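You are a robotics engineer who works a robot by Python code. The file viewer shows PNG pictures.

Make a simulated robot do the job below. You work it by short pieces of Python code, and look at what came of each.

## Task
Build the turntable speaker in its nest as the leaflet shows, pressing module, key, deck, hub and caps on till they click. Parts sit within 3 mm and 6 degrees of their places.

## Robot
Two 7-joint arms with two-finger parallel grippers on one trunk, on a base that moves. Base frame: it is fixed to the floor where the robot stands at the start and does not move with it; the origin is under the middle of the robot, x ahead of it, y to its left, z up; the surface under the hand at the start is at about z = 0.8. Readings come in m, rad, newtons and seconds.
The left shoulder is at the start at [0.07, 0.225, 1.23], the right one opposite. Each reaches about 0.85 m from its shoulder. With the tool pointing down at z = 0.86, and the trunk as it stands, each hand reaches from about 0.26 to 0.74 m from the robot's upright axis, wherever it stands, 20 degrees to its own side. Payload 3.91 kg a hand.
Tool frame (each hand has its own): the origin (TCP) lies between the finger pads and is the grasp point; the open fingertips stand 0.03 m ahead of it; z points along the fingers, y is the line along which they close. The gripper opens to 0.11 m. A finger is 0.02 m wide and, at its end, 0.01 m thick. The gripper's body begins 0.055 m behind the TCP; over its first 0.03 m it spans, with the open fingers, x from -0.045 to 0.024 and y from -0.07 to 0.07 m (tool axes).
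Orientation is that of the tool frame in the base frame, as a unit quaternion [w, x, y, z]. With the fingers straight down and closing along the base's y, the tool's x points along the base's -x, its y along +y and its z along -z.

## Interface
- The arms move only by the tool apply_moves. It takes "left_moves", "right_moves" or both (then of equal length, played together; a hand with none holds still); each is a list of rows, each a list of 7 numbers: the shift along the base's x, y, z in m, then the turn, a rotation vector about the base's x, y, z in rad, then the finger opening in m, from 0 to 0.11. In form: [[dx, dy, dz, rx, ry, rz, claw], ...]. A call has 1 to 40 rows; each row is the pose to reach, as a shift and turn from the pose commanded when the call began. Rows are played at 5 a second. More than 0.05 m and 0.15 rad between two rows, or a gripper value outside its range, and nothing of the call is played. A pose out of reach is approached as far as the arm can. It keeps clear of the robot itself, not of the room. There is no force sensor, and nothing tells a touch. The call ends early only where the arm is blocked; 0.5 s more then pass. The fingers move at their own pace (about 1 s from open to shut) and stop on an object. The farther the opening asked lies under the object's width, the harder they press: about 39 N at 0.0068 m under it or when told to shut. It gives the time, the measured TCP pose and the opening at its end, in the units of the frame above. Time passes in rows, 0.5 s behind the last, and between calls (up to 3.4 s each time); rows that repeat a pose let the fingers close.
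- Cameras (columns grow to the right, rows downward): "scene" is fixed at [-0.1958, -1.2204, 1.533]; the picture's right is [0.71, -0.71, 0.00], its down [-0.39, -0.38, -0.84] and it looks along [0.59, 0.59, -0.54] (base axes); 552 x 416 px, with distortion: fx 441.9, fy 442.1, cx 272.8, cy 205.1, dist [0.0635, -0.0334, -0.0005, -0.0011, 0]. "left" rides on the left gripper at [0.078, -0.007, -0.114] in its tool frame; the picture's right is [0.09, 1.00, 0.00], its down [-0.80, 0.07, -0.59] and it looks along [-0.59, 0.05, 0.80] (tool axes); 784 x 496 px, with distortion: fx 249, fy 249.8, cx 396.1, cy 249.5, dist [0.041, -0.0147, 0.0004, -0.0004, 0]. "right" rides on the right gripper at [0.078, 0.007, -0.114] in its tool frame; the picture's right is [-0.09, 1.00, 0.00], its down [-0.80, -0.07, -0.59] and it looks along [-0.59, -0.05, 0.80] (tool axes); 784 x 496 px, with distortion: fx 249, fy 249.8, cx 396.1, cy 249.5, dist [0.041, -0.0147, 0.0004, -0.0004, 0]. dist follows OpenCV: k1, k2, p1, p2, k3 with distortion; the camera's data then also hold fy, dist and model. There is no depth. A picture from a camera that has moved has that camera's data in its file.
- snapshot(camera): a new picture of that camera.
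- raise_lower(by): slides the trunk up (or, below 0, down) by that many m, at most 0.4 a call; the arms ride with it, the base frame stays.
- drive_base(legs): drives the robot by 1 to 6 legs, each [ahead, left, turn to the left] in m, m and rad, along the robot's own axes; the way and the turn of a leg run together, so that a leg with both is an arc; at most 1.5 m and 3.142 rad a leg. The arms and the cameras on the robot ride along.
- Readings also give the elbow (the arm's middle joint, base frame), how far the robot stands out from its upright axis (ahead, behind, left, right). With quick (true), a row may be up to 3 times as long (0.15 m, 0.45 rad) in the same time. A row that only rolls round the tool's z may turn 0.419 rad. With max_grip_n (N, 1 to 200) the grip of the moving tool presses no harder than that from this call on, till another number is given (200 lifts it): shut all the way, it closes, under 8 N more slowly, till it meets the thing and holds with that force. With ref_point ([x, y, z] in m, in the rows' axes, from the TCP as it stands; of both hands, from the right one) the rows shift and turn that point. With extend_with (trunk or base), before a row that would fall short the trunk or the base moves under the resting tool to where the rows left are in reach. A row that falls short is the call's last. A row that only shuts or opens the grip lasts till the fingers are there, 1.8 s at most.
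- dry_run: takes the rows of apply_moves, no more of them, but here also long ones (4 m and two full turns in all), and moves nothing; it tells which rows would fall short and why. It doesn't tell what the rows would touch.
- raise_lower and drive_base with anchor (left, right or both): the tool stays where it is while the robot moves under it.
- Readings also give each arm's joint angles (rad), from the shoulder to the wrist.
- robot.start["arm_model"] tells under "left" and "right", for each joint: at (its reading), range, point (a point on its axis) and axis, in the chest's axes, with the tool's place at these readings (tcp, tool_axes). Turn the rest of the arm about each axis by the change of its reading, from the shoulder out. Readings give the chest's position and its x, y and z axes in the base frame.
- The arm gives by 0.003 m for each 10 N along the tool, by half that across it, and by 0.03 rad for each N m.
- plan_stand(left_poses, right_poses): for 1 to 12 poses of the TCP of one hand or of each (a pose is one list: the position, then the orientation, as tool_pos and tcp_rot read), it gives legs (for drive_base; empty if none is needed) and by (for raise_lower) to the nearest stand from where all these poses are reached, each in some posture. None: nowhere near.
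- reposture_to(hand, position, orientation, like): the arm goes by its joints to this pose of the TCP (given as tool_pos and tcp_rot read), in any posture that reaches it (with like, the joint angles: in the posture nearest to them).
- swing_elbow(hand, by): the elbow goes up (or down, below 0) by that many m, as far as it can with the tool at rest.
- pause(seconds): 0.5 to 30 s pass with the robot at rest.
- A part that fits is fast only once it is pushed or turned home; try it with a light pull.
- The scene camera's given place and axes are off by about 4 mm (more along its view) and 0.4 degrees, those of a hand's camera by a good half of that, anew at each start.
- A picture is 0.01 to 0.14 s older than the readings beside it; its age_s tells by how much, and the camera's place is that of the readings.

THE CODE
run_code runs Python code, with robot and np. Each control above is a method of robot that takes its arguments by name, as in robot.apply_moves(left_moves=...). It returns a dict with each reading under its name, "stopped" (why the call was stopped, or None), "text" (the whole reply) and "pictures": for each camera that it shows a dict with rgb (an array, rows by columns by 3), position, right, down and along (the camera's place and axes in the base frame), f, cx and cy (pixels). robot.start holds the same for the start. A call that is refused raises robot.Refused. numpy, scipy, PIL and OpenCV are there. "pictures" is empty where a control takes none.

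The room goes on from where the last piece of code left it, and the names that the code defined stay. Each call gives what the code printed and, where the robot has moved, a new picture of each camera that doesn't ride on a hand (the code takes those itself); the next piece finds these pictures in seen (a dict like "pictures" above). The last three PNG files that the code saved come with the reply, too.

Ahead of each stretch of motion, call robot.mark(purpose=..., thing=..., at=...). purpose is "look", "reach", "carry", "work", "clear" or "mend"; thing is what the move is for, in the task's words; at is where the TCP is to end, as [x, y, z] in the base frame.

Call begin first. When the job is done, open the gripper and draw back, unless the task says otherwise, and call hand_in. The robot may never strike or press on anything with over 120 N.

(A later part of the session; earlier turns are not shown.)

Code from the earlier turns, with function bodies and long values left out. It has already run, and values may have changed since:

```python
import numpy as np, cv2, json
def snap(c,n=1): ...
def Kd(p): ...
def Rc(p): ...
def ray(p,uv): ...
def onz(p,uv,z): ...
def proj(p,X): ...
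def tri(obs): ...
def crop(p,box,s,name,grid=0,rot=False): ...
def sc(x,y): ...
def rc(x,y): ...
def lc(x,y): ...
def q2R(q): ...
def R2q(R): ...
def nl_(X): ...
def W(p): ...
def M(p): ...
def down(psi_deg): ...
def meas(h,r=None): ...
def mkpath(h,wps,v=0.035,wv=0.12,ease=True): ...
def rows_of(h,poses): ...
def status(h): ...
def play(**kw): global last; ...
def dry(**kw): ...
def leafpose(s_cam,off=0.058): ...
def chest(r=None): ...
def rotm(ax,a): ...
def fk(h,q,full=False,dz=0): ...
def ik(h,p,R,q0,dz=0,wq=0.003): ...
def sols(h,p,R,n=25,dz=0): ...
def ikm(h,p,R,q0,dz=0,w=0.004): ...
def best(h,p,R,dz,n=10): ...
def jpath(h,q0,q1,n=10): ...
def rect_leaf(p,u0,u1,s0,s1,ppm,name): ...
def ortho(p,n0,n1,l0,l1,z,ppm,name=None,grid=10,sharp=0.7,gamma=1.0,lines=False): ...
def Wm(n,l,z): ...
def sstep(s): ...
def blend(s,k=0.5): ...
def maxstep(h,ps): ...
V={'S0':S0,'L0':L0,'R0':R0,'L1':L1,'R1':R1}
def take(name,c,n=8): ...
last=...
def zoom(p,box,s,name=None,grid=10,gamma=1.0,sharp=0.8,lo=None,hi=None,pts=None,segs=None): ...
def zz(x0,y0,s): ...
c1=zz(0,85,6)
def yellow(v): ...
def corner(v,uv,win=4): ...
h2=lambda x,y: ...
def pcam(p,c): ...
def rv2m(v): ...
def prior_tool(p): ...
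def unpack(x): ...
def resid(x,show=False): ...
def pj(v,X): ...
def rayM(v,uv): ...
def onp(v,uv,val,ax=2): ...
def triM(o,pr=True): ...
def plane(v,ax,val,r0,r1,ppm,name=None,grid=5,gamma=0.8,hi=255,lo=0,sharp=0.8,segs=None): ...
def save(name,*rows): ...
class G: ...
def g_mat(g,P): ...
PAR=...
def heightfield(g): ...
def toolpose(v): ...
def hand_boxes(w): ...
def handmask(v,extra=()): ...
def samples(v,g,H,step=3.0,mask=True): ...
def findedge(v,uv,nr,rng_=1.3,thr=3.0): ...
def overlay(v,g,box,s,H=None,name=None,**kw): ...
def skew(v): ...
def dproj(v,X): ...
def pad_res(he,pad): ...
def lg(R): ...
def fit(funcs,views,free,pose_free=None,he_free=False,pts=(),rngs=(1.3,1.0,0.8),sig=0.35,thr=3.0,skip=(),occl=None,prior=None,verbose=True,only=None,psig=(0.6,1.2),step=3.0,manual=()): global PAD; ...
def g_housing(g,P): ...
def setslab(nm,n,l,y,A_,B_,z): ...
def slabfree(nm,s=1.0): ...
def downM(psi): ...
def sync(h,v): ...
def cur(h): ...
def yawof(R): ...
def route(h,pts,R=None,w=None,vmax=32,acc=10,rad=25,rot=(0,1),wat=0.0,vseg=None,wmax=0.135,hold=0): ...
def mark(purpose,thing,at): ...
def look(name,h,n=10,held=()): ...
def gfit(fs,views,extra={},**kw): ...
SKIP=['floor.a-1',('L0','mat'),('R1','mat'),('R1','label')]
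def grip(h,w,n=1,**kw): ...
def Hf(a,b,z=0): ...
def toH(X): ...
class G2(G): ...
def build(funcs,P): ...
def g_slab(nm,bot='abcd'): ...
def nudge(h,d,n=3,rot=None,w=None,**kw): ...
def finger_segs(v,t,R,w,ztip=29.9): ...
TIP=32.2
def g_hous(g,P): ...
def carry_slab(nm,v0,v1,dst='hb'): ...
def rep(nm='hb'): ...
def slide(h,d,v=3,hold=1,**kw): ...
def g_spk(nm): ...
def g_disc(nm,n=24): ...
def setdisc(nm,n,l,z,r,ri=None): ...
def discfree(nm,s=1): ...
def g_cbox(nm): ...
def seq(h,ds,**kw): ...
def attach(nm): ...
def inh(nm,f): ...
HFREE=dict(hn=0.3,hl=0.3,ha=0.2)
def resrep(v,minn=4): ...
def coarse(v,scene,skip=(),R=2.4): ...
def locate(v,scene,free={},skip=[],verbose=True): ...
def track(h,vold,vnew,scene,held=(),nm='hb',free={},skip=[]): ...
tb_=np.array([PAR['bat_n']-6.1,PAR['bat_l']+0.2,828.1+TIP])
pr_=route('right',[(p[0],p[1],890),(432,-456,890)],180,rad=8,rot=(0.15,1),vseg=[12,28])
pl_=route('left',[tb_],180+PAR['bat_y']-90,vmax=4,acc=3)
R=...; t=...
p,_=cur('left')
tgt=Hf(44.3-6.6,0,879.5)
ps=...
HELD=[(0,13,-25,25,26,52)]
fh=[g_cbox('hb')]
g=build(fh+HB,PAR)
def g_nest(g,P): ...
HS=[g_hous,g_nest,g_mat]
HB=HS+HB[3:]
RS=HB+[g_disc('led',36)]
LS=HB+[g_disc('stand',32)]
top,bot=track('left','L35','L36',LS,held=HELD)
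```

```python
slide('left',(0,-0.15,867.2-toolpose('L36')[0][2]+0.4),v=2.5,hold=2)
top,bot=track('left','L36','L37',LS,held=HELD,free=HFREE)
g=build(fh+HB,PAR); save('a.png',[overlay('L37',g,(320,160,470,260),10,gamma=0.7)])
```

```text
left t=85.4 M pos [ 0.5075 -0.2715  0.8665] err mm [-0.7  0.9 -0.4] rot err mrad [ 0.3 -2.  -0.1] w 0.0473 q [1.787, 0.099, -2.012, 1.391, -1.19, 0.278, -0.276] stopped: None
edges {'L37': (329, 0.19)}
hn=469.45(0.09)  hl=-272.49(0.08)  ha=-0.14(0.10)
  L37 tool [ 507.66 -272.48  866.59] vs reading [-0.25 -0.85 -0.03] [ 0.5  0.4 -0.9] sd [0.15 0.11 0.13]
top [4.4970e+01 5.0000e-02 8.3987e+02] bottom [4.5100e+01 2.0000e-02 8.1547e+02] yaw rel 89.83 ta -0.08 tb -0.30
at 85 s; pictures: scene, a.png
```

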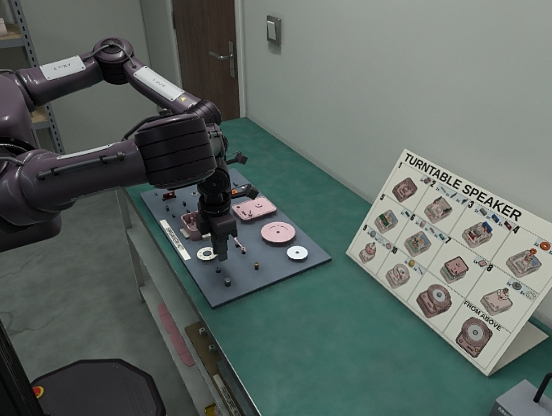

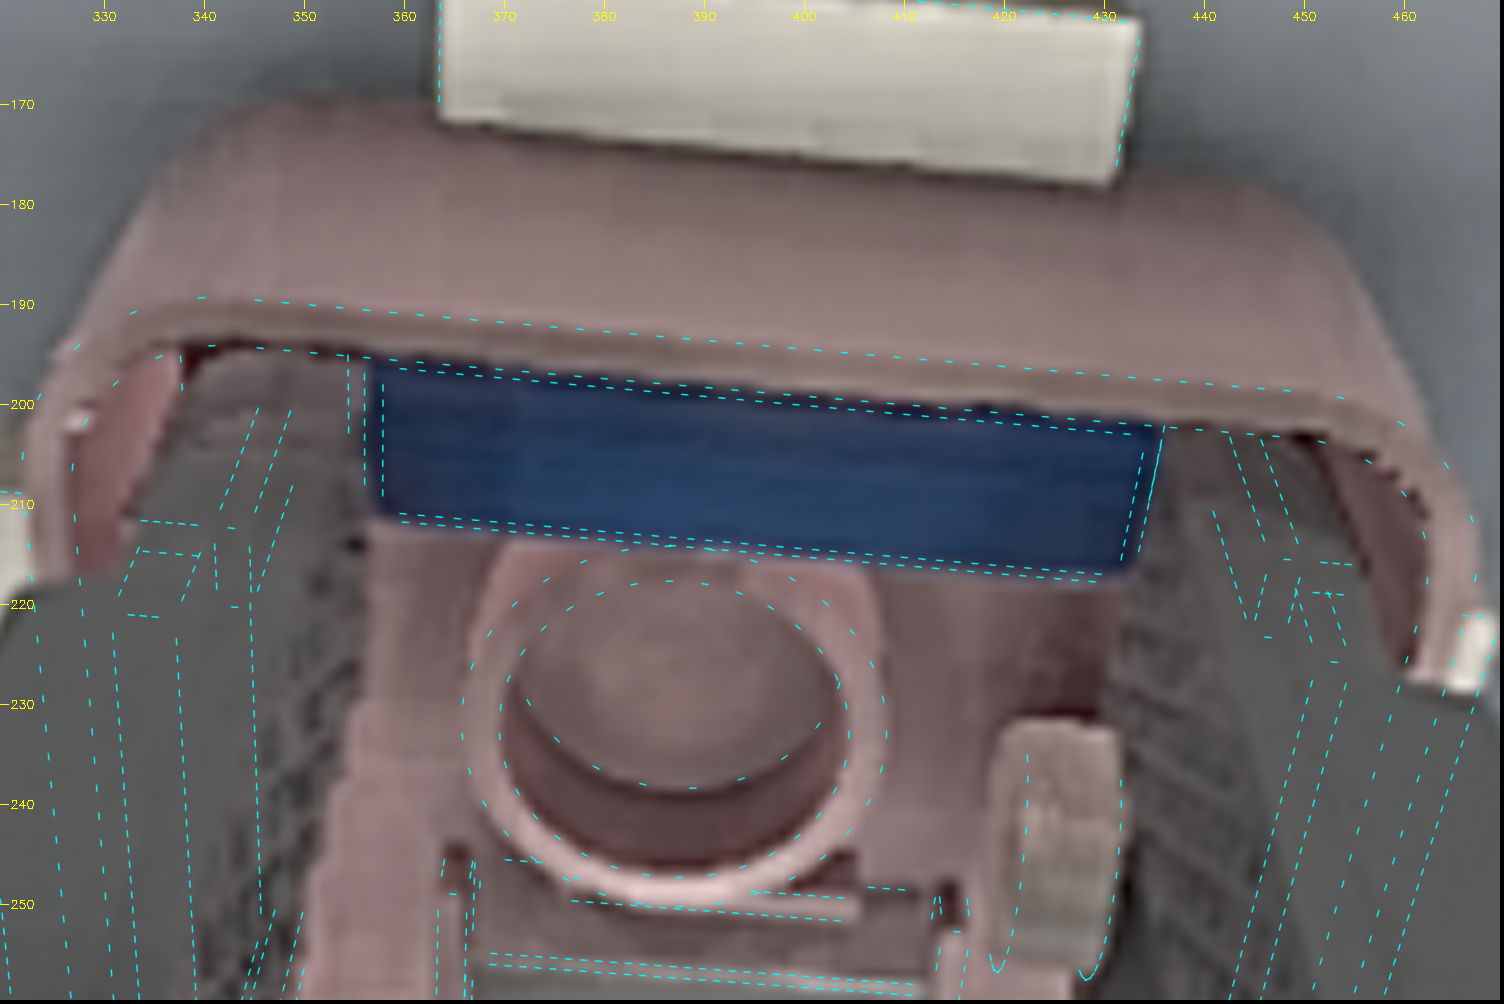

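```python
mark('clear','battery',cur('left')[0]+[0,0,22]); grip('left',50.4)
sync('left','L37'); p,_=cur('left')
tp_=np.array([PAR['port_n']-0.15,-70.0,825.6+TIP])
ps=route('left',[(p[0],p[1],890),(tp_[0],tp_[1],890),tp_+[0,0,10]],270+PAR['ha'],rad=[6,14],rot=(0.12,0.92),vseg=[8,30,10],hold=2)
ps=[(a,b,0.0504 if i<8 else 0.046) for i,(a,b,c) in enumerate(ps)]
print(len(ps),maxstep('left',ps)); mark('reach','port board',tp_); play(left=ps)
look('L38','left'); look('R38','right')
c=Hf(45.4,0,838); PAR.update(bat_n=c[0],bat_l=c[1],bat_z=838.0,bat_y=90+PAR['ha'],bat_c=1.25); attach('bat')
HB+=[inh('bat',g_cbox('bat'))]; RS=HB+[g_disc('led',36)]; LS=HB+[g_disc('stand',32)]
locate('R38',RS,HFREE); locate('L38',LS); t,R=toolpose('L38'); print(t-tp_,np.round(lg(R@downM(270+PAR['ha']).T)*1000,1))
overlay('R38',build(RS,PAR),(0,30,240,270),5,name='b.png',gamma=0.7); overlay('L38',build(LS+[g_slab('port')],PAR),(300,90,784,290),3.5,name='a.png',gamma=0.7,grid=20)
```

```text
left t=86.3 M pos [ 0.5077 -0.2712  0.8669] err mm [-0.5  1.3 -0. ] rot err mrad [ 2.   0.3 -0.1] w 0.0504 q [1.787, 0.099, -2.012, 1.389, -1.192, 0.279, -0.278] stopped: None
20 (np.float64(0.019135167336301523), 0.1297319251759425)
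left t=91.1 M pos [ 0.4343 -0.0686  0.8681] err mm [-0.9  1.4  0.3] rot err mrad [ 3.2 -2.4 -1.3] w 0.0473 q [1.854, 0.815, -2.046, 1.958, -1.251, 0.073, 1.1] stopped: None
edges {'R38': (1197, 0.33)}
hn=469.57(0.05)  hl=-272.38(0.06)  ha=-0.12(0.05)
  R38 tool [ 431.61 -457.02  890.61] vs reading [ 0.02  0.08 -0.52] [ 0.4  1.2 -1. ] sd [0.14 0.09 0.1 ]
edges {'L38': (51, 0.14)}
  L38 tool [433.8  -69.01 867.78] vs reading [ 0.09 -0.76 -0.48] [-0.2  0.3 -0.3] sd [0.3  0.21 0.26]
[-1.42687238  0.98718167  9.98284083] [ 1.3 -2.8 -2. ]
at 91 s; pictures: scene, b.png, a.png
```

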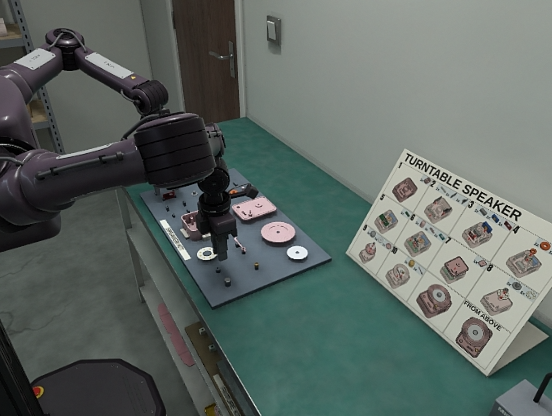

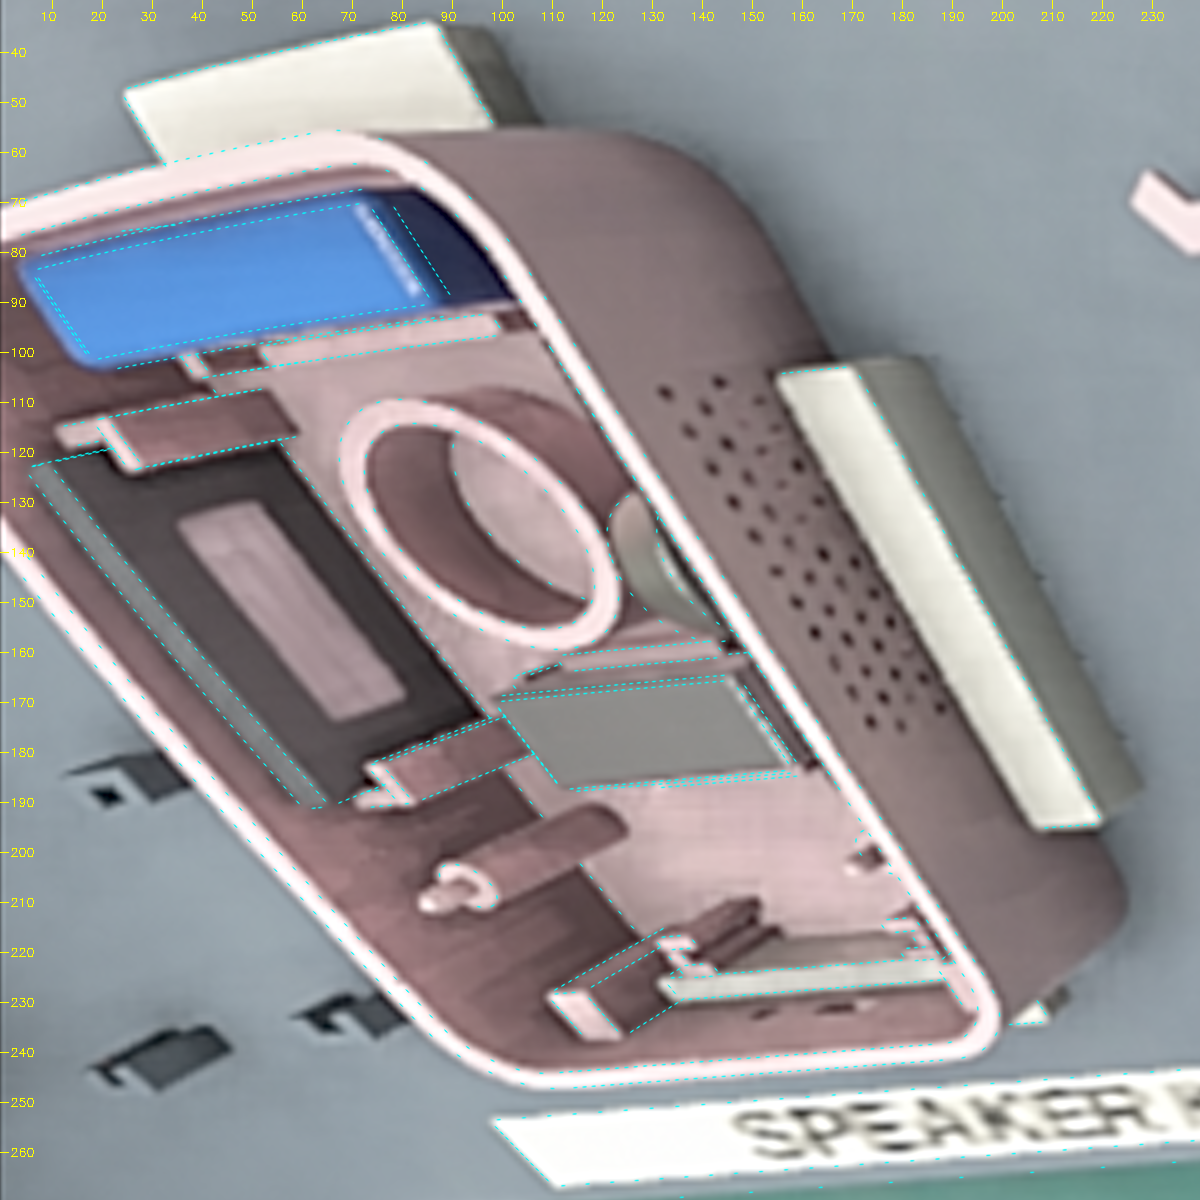

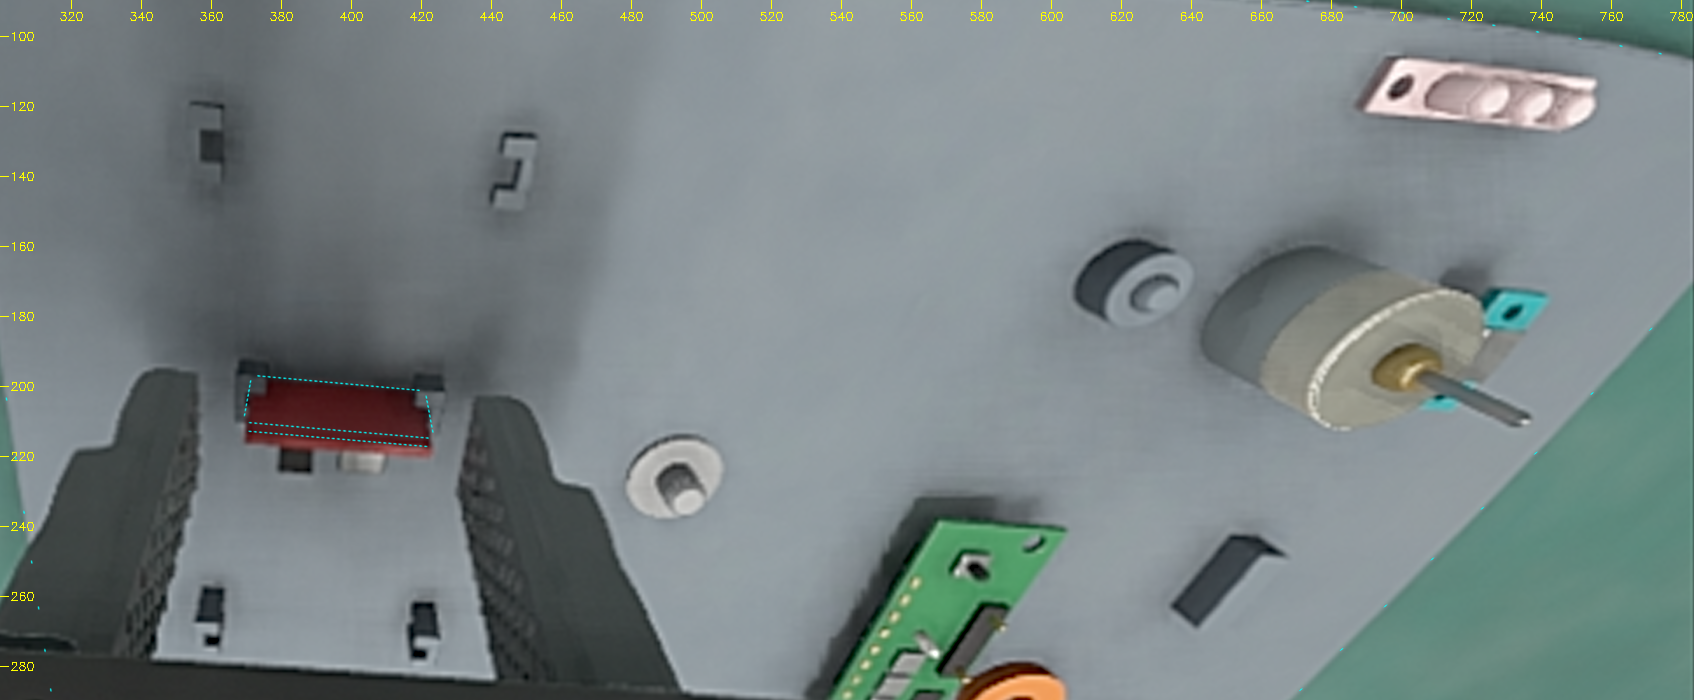

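```python
setdisc('hub',511.2,-86.0,811.8,10.0)
fit([g_disc('hub')],['L2','L4','L5','L14','L21','L22'],discfree('hub'),pose_free=[],rngs=(2,1.3,1))
LS=HB+[g_disc('stand',32),g_disc('hub')]
locate('L38',LS)
PAR.update(port_l=-73.4,port_z=831,port_H=21.3,port_ta=0,port_tb=3,port_y=-0.25,port_A=36,port_B=1.7)
vs=['L2','L3','L4','L5','L14','L15','L21','L22','L38']
g=build([g_slab('port')],PAR)
def around(v,X,w,h):
    c=pj(v,X); return (int(c[0]-w/2),int(c[1]-h/2),int(c[0]-w/2)+w,int(c[1]-h/2)+h)
X=np.array([435.4,-73,822])
save('a.png',[overlay(v,g,around(v,X,70,80),6,gamma=0.7) for v in ('L3','L14','L21','L22')],[overlay(v,g,around(v,X,70,80),6,gamma=0.7) for v in ('L4','L5','L38','L2')])
```

```text
edges {'L2': (19, 0.23), 'L4': (24, 0.25), 'L5': (24, 0.23), 'L14': (24, 0.2), 'L21': (24, 0.22), 'L22': (24, 0.6)}
hub_n=511.21(0.02)  hub_l=-87.23(0.02)  hub_z=811.59(0.06)  hub_r=9.95(0.02)
edges {'L38': (73, 0.51)}
  L38 tool [433.97 -68.89 867.55] vs reading [ 0.26 -0.64 -0.71] [ 0.1  0.2 -0.1] sd [0.18 0.21 0.18]
at 91 s; pictures: a.png
```

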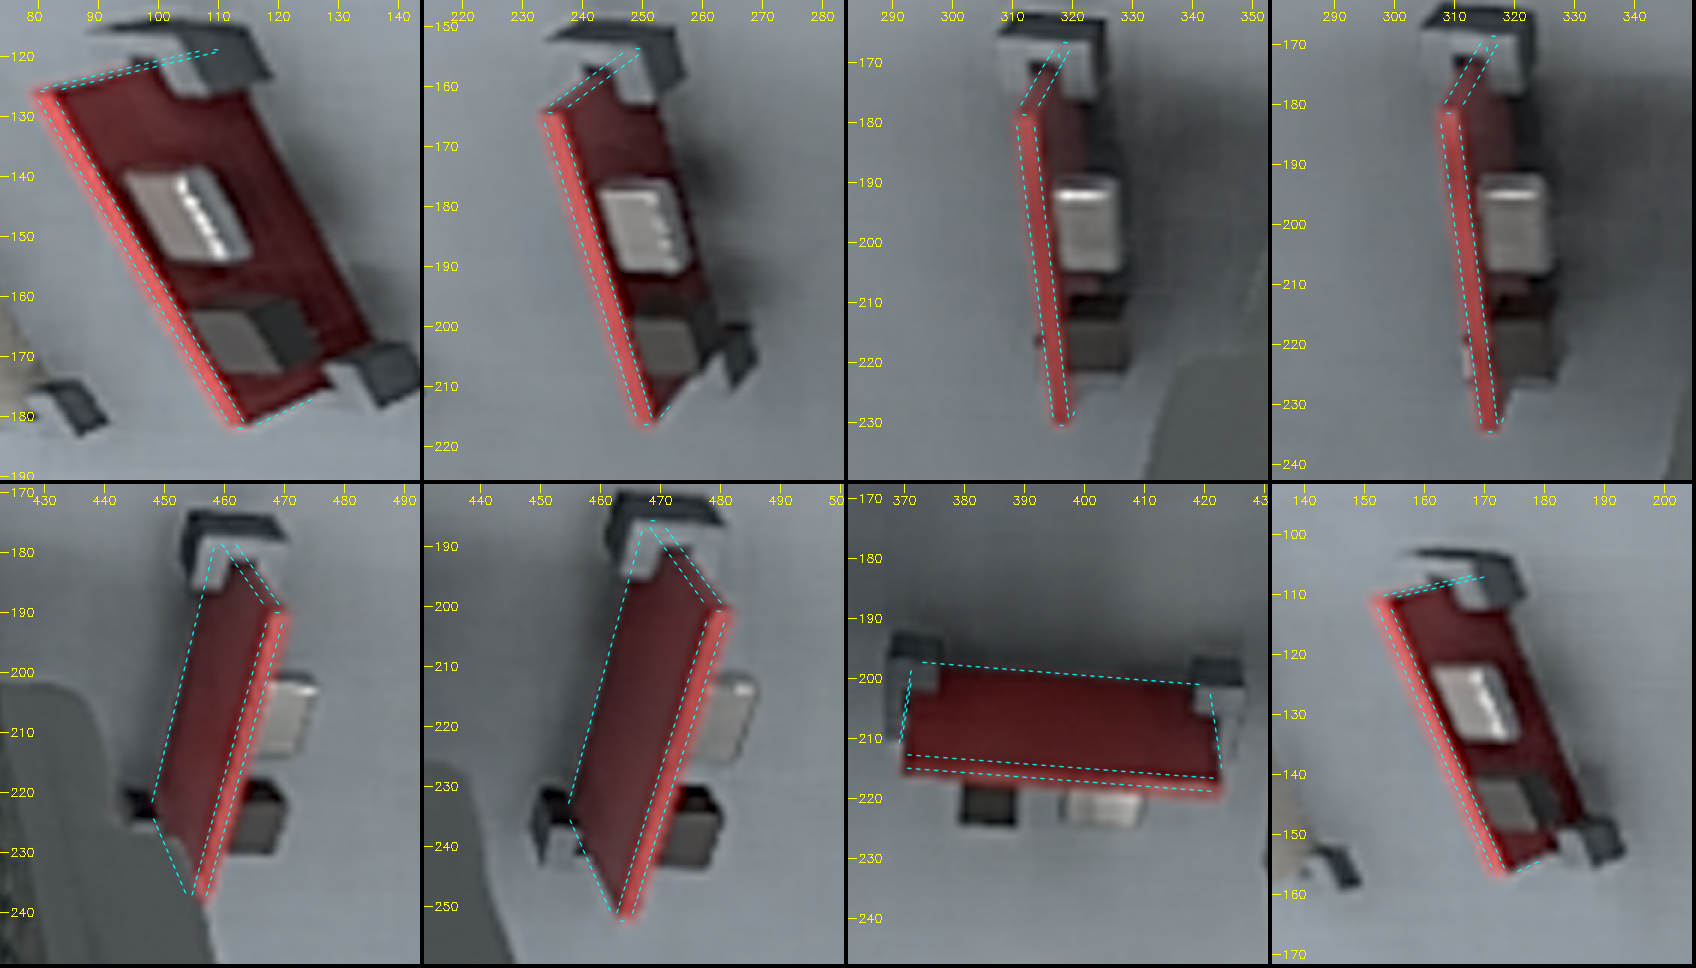

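```python
fit([g_slab('port')],vs[:-1],dict(port_n=1,port_l=1,port_y=0.5,port_z=1,port_tb=3,port_A=0.3,port_B=0.2,port_H=0.3),pose_free=[],rngs=(1.2,1,0.8),step=2,skip=[('L2','port_bot'),('L3','port_bot'),('L14','port_bot'),('L15','port_bot'),('L21','port_bot'),('L22','port_bot')])
print(onp('L3',[c1(640,420),c1(760,520)],-74.3,1))
fit(LS+[g_slab('port')],['L38'],{},rngs=(1.5,1.2,1),skip=SKIP); resrep('L38')
t,R=toolpose('L38')
lean=PAR['port_tb']
Rt=rv2m(np.array([np.radians(lean),0,0]))@downM(270+PAR['port_y'])
top=np.array([PAR['port_n'],PAR['port_l'],PAR['port_z']])
tp_=top-Rt@np.array([-2.7,0.2,TIP-4.5]); print(lean,Rt[:,2],tp_,t)
```

```text
edges {'L2': (62, 0.29), 'L3': (91, 0.29), 'L4': (58, 0.27), 'L5': (94, 0.14), 'L14': (64, 0.15), 'L15': (77, 0.21), 'L21': (62, 0.21), 'L22': (66, 0.39)}
port_n=435.69(0.04)  port_l=-73.60(0.03)  port_y=-0.27(0.12)  port_z=831.46(0.05)  port_tb=3.17(0.28)  port_A=35.69(0.08)  port_B=1.95(0.05)  port_H=21.48(0.22)
[[434.69 -74.3  826.42]
 [420.91 -74.3  819.59]]
edges {'L38': (130, 0.51)}
  L38 tool [433.97 -68.72 867.31] vs reading [ 0.26 -0.47 -0.95] [-0.6 -0.5 -0.9] sd [0.16 0.2  0.17]
hub:24/-0.02 mat.a0:8/-0.66 mat.a1:8/0.12 mat.b1:32/0.50 port.b0:17/-0.32 port.b1:17/-0.32 port_bot.b1:16/0.30 port_v:6/0.14
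3.172017321907495 [ 0.          0.05533387 -0.99846791] [435.49804141 -72.43169577 859.26967522] [433.97323531 -68.72469643 867.31314698]
at 91 s; pictures: none, as the robot has not moved
```

```python
sync('left','L38')
play(left=route('left',[tp_],Rt,w=42,vmax=4,acc=3,hold=3))
look('L39','left'); locate('L39',LS+[g_slab('port')]); t,R=toolpose('L39'); print(t-tp_,np.round(lg(R@Rt.T)*1000,1))
overlay('L39',build([g_slab('port')],PAR),(340,180,460,245),10,name='a.png',gamma=0.7)
```

```text
left t=93.8 M pos [ 0.4363 -0.0716  0.8595] err mm [0.8 0.8 0.2] rot err mrad [4.3 1.9 2.3] w 0.0473 q [1.834, 0.745, -2.053, 1.923, -1.276, 0.054, 1.133] stopped: None
edges {'L39': (126, 0.43)}
  L39 tool [437.03 -72.74 859.47] vs reading [ 0.33 -0.76 -0.3 ] [-1.  -0.9 -1.2] sd [0.15 0.19 0.15]
[ 1.53615921 -0.3123291   0.1977798 ] [2.  1.8 0.8]
at 94 s; pictures: scene, a.png
```

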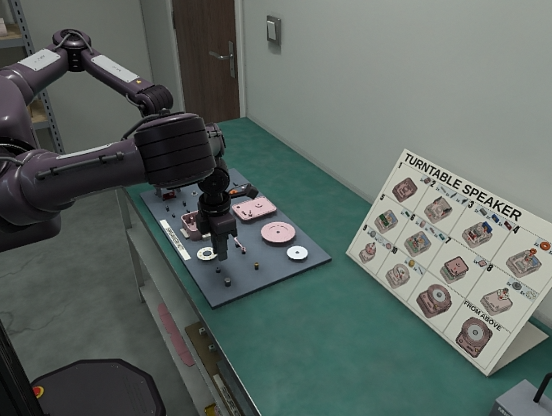

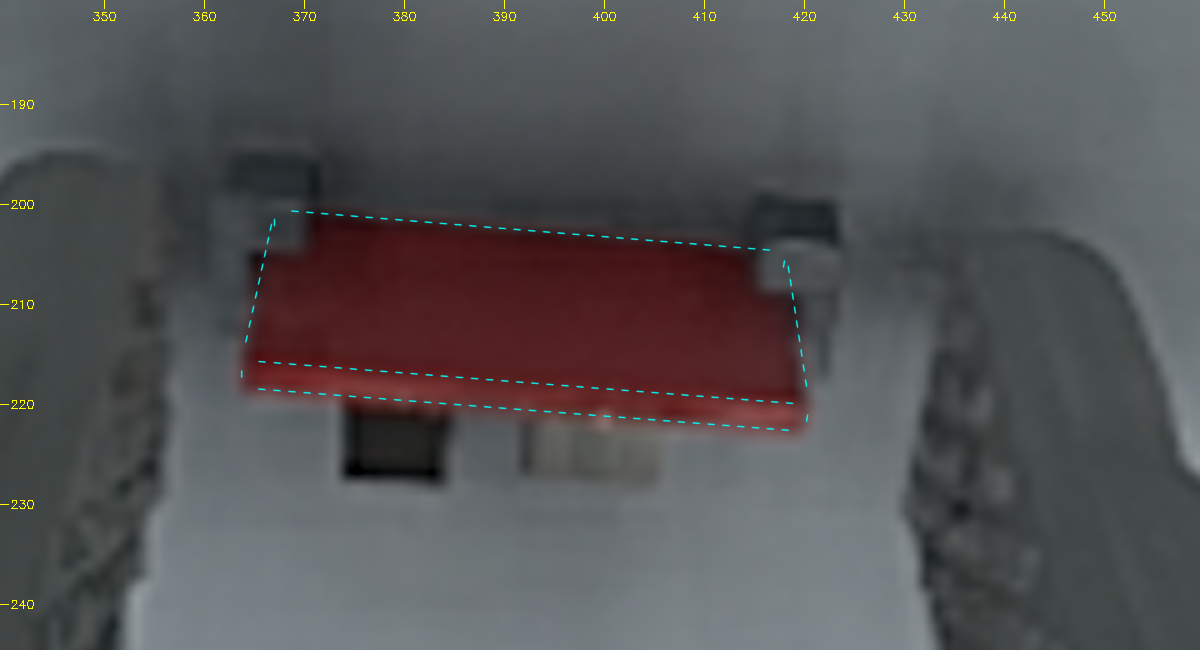

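```python
nudge('left',(-1.2,0.2,-0.2),n=3); grip('left',33,max_grip_n=12); print(last['text'])
look('L40','left'); locate('L40',LS+[g_slab('port')]); t,R=toolpose('L40'); print(t-tp_,np.round(lg(R@Rt.T)*1000,1))
overlay('L40',build([g_slab('port')],PAR),(340,180,460,245),10,name='a.png',gamma=0.7)
```

```text
left t=95.2 M pos [ 0.436  -0.0734  0.8591] err mm [ 1.7 -1.2  0. ] rot err mrad [3.9 4.7 2.3] w 0.0473 q [1.833, 0.745, -2.051, 1.925, -1.278, 0.054, 1.133] stopped: None
left t=96.2 M pos [ 0.4364 -0.0735  0.8593] err mm [ 2.1 -1.2  0.2] rot err mrad [-1.3  1.2  2.2] w 0.0354 q [1.833, 0.749, -2.049, 1.927, -1.274, 0.052, 1.131] stopped: None
clock: 96.2
left_tool_pos: [0.4028, -0.1832, 0.8593]
left_tcp_rot: [-0.017, 0.793, 0.608, 0.021]
left_width: 0.0354
left_joint angles: [1.833, 0.749, -2.049, 1.927, -1.274, 0.052, 1.131]
left_elbow: [0.3176, 0.065, 1.2213]
right_tool_pos: [0.3005, -0.552, 0.8916]
right_tcp_rot: [-0.001, 0.991, -0.131, 0.004]
right_width: 0.0192
right_joint angles: [2.047, 0.721, -2.204, 2.016, -1.141, 0.182, -0.339]
right_elbow: [0.1007, -0.7358, 1.2653]
left joints allow a turn about the tool's z of: [4.189, -1.92]
trunk travel left (down, up): [-0.665, 0.275]
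robot x, y, heading: [-0.0742, -0.2677, -0.251]
stands out: [0.535, 0.265, 0.492, 0.488]
chest position: [-0.0676, -0.2673, 1.1696]
chest axes: [[0.968, -0.2509, -0.0042], [0.2509, 0.968, -0.0001], [0.0041, -0.001, 1.0]]
edges {'L40': (113, 0.22)}
  L40 tool [436.58 -73.12 858.36] vs reading [ 0.75 -0.   -1.19] [-0.8 -1.7 -2. ] sd [0.16 0.2  0.18]
[ 1.08486747 -0.68692033 -0.91022237] [-3.1 -0.5  0.2]
at 96 s; pictures: scene, a.png
```

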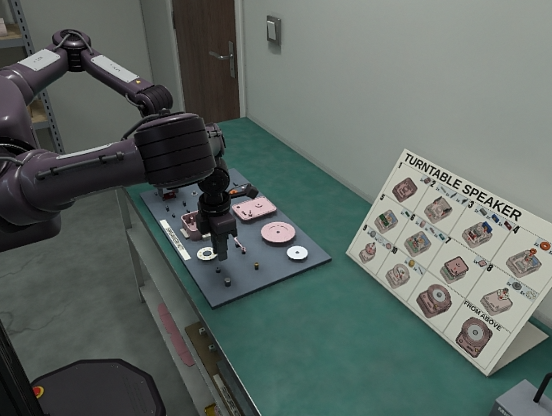

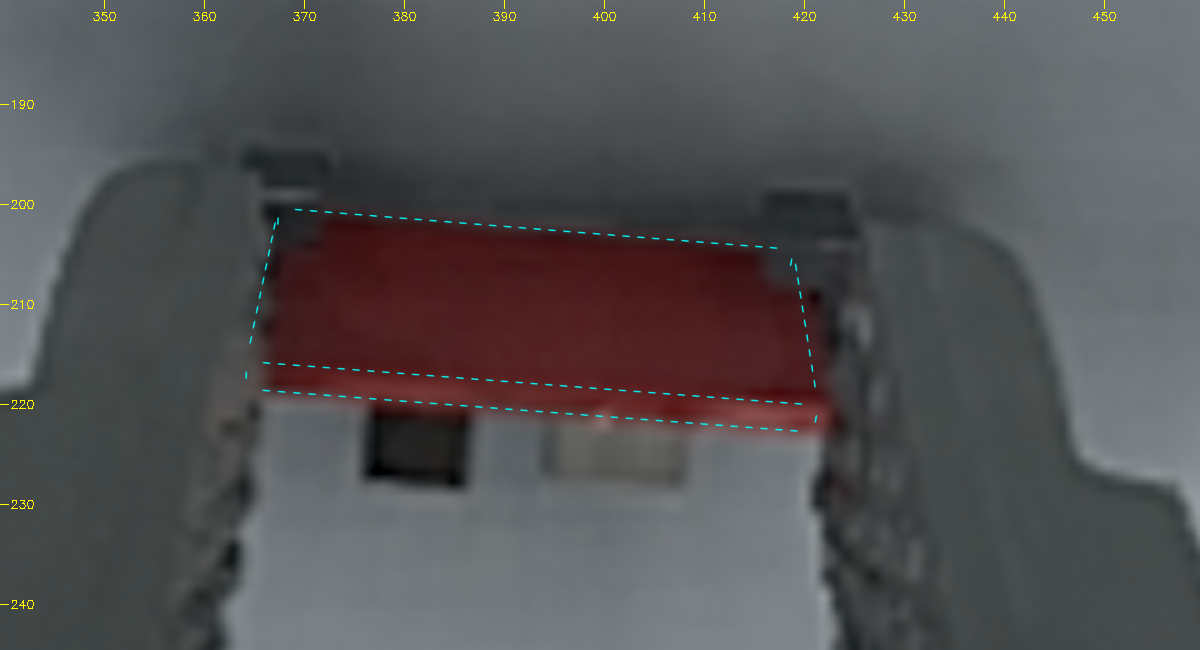

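```python
fit([g_slab('port')],['L40'],dict(port_n=1.5,port_l=0.5,port_y=0.5,port_ta=1),pose_free=[],rngs=(2,1.2,1),step=1.5,thr=2)
t,R=toolpose('L40'); inh_=R.T@(np.array([PAR['port_n'],PAR['port_l'],PAR['port_z']])-t); print(inh_)
sync('left','L40'); p,_=cur('left')
tgt=Hf(-42.3-inh_[0],0.2,879)
ps=route('left',[(p[0]-0.5,p[1]-0.7,p[2]+13),(p[0]-0.5,p[1]-2,901),(tgt[0],tgt[1],901),tgt],180+PAR['ha'],rad=[4,14,6],rot=(0.07,0.88),vseg=[7,16,30,9],hold=3)
print(len(ps),maxstep('left',ps))
mark('carry','port board',Hf(-41,0,869.3)); play(left=ps)
HELD=[(-12,0,-19,19,25,50)]
look('L41','left',held=HELD); locate('L41',LS,HFREE); look('R41','right'); V['R41']['others']=[(*toolpose('L41'),35.4)]; locate('R41',RS,skip=['bar','port'])
carry_slab('port','L40','L41'); fh=[g_slab('hb')]; rep(); V['L41']['held']=()
g=build(fh+HB,PAR); save('a.png',[overlay('L41',g,(340,175,450,245),12,gamma=0.6)]); overlay('R41',g,(90,180,220,260),10,name='b.png',gamma=0.7)
```

```text
edges {'L40': (102, 0.23)}
port_n=436.19(0.35)  port_l=-73.76(0.08)  port_y=-0.22(0.41)  port_ta=-0.14(0.78)
[-2.04505727 -0.40082805 26.82646249]
21 (np.float64(0.01927896358361243), 0.13005950609147365)
left t=101.1 M pos [ 0.4274 -0.2725  0.8806] err mm [-1.9 -0.4  1.6] rot err mrad [ 0.8 -6.  -0.7] w 0.0354 q [1.92, 0.162, -2.044, 1.759, -1.103, 0.253, -0.003] stopped: None
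edges {'L41': (1229, 0.3)}
hn=469.55(0.05)  hl=-272.40(0.05)  ha=-0.18(0.03)
  L41 tool [ 428.7  -272.16  880.34] vs reading [ 0.99 -0.08 -0.2 ] [ 0.8  0.5 -0.8] sd [0.13 0.09 0.05]
edges {'R41': (1028, 0.34)}
  R41 tool [ 431.49 -458.06  890.26] vs reading [ 1.07 -0.5   1.04] [-0.3  0.7  0.3] sd [0.16 0.1  0.1 ]
top [-4.2760e+01  5.6000e-01  8.5351e+02] bottom [-4.2590e+01  6.6000e-01  8.3203e+02] yaw rel -89.98 ta -0.25 tb 0.46
at 101 s; pictures: scene, a.png, b.png
```

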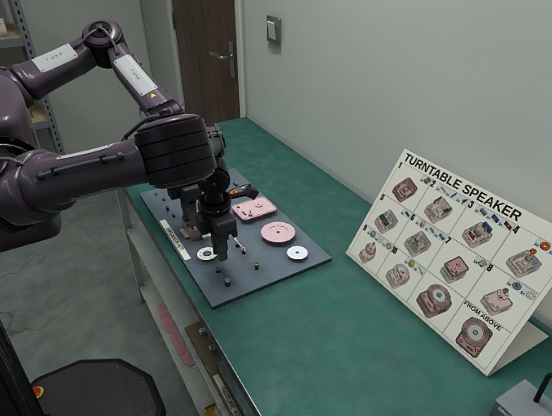

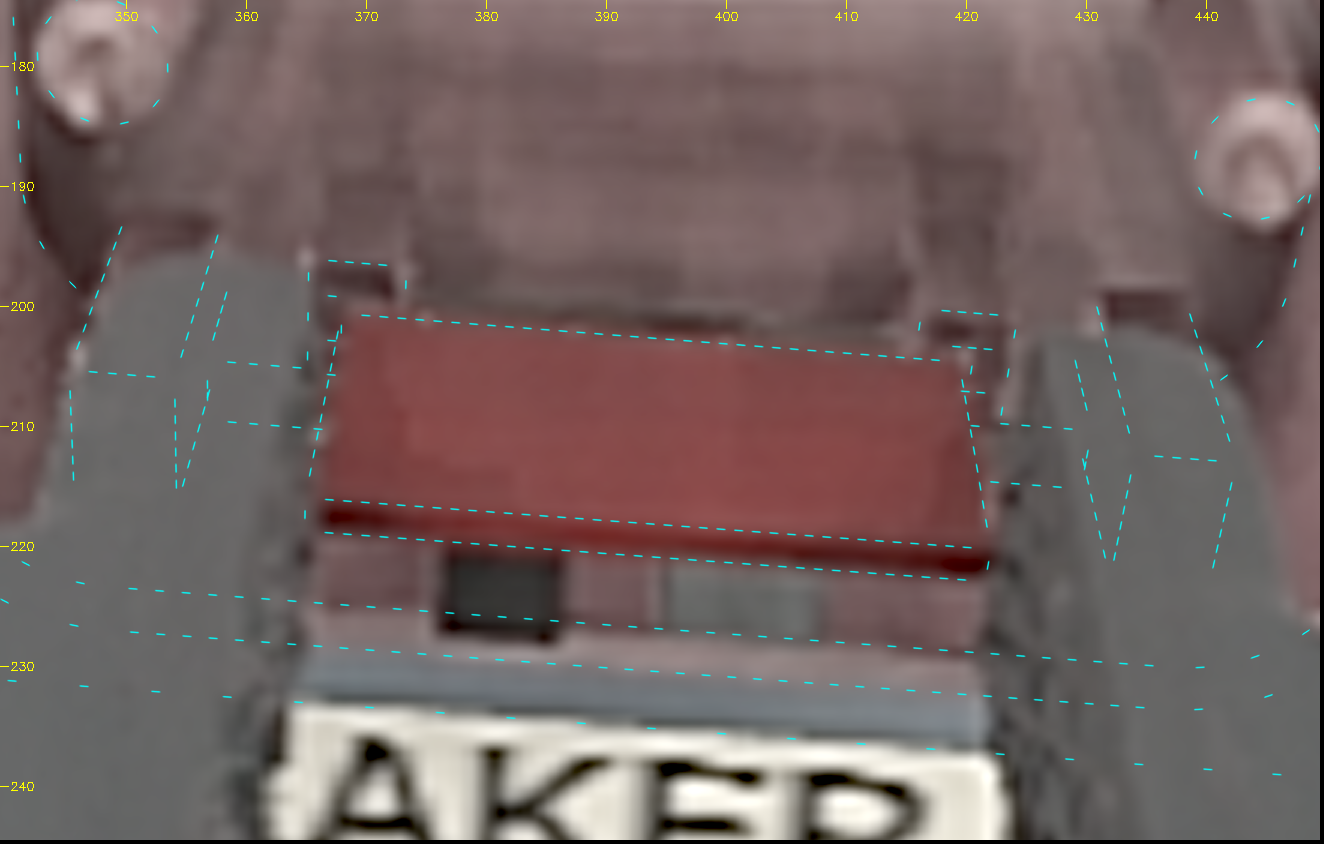

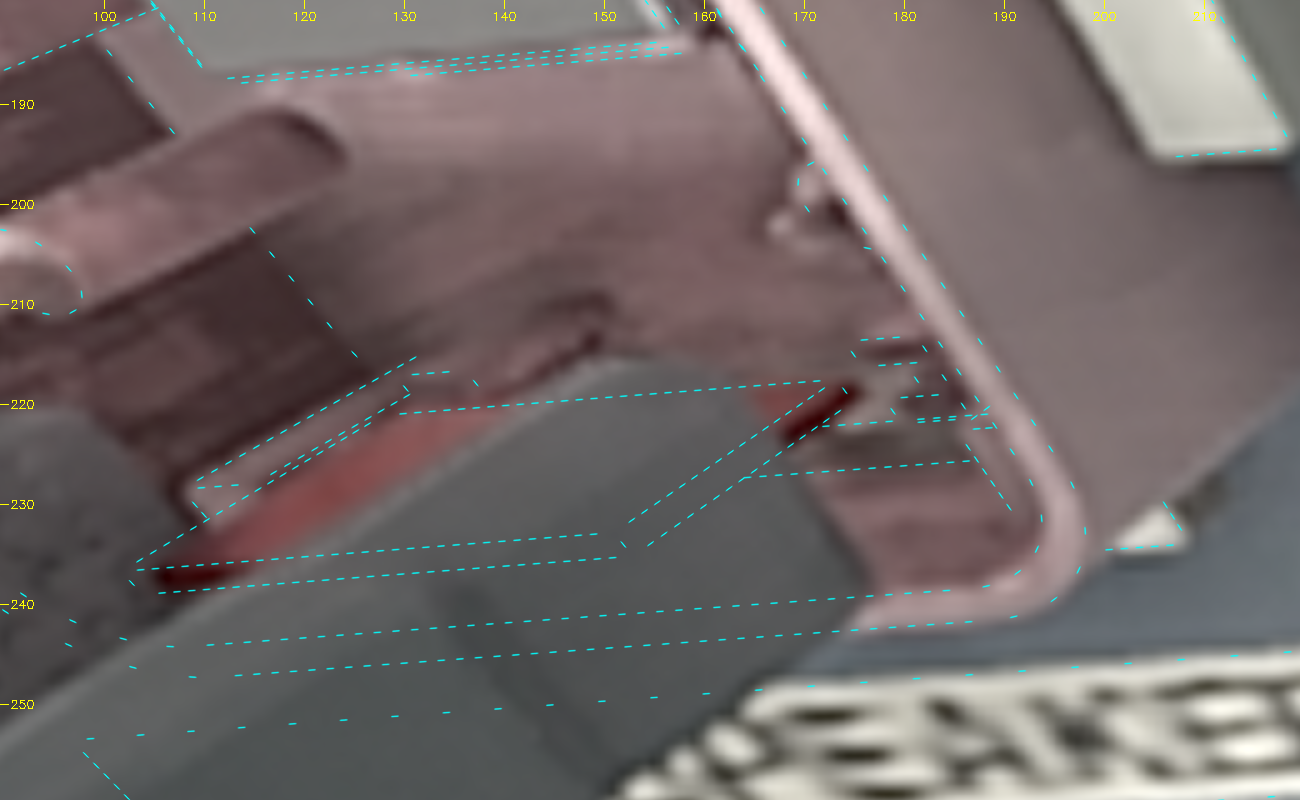

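```python
fit(fh,['L41','R41'],dict(hb_n=0.4,hb_l=0.7,hb_y=0.5,hb_z=0.4,hb_ta=0.5,hb_tb=1.0),pose_free=[],step=1.5,thr=1.5,occl=HB+fh,rngs=(1.2,1,0.8)); top,bot=rep()
nudge('left',(PAR['qa']-bot[0],0-bot[1],829.6-bot[2]),n=5)
top,bot=track('left','L41','L42',LS,held=HELD)
g=build(fh+HB,PAR); save('a.png',[overlay('L42',g,(350,185,440,235),14,gamma=0.6)],[zoom(V['L42'],(350,185,440,235),14,gamma=0.6)])
```

```text
edges {'L41': (102, 0.28), 'R41': (19, 0.42)}
hb_n=426.47(0.15)  hb_l=-272.45(0.23)  hb_y=-90.13(0.28)  hb_z=853.12(0.23)  hb_ta=-0.16(0.43)  hb_tb=0.99(0.37)
top [-4.3080e+01 -1.8000e-01  8.5312e+02] bottom [-4.2710e+01 -1.2000e-01  8.3165e+02] yaw rel -89.95 ta -0.16 tb 0.99
left t=102.2 M pos [ 0.4259 -0.2716  0.8783] err mm [-2.   0.3  1.3] rot err mrad [ 0.8 -6.  -0.7] w 0.0354 q [1.915, 0.162, -2.046, 1.761, -1.101, 0.248, -0.002] stopped: None
edges {'L42': (1229, 0.3)}
  L42 tool [ 427.53 -271.94  878.18] vs reading [ 1.02 -0.66  0.24] [ 0.2  0.4 -0.8] sd [0.1  0.05 0.05]
top [-4.4260e+01  2.0000e-02  8.5097e+02] bottom [-4.3900e+01  8.0000e-02  8.2949e+02] yaw rel -89.96 ta -0.15 tb 0.97
at 102 s; pictures: scene, a.png
```

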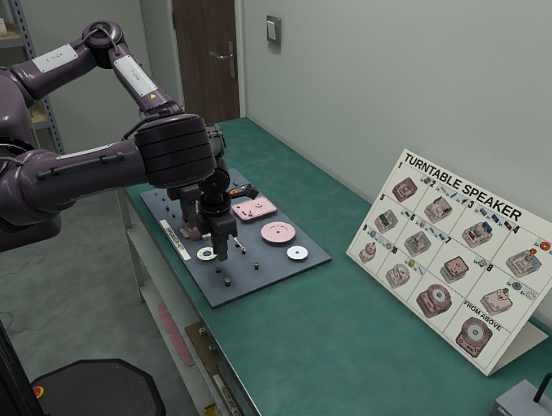

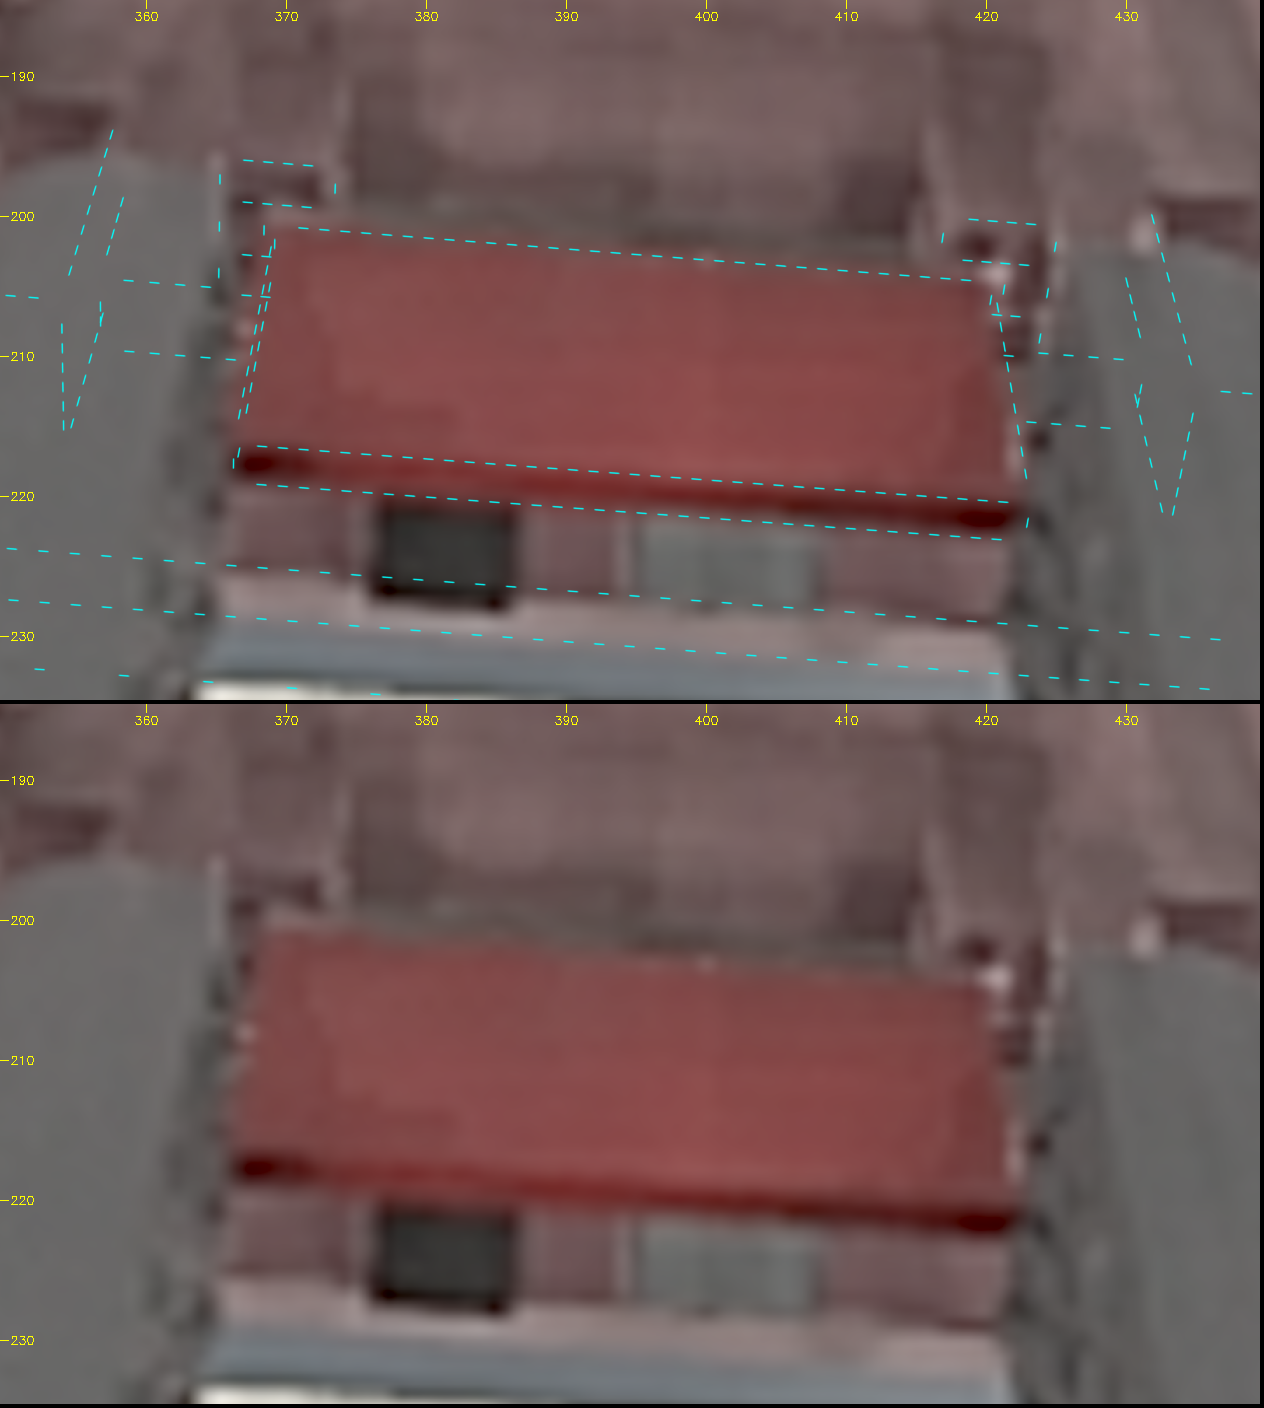

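```python
slide('left',(-0.15,-0.1,-4.0),v=1.4,hold=2)
top,bot=track('left','L42','L43',LS,held=HELD)
g=build(fh+HB,PAR); save('a.png',[overlay('L43',g,(350,185,440,235),14,gamma=0.6)],[zoom(V['L43'],(350,185,440,235),14,gamma=0.6)])
```

```text
left t=103.3 M pos [ 0.4278 -0.2728  0.875 ] err mm [ 0.1 -0.7  2. ] rot err mrad [ 0.8 -6.  -0.7] w 0.0354 q [1.908, 0.159, -2.049, 1.758, -1.096, 0.243, -0.002] stopped: None
edges {'L43': (1237, 0.3)}
  L43 tool [ 427.3  -272.39  874.51] vs reading [-0.11  0.06 -0.44] [ 0.5  1.4 -0.8] sd [0.09 0.05 0.04]
top [-4.4500e+01 -4.2000e-01  8.4729e+02] bottom [-4.4150e+01 -3.5000e-01  8.2581e+02] yaw rel -89.97 ta -0.17 tb 0.94
at 103 s; pictures: scene, a.png
```

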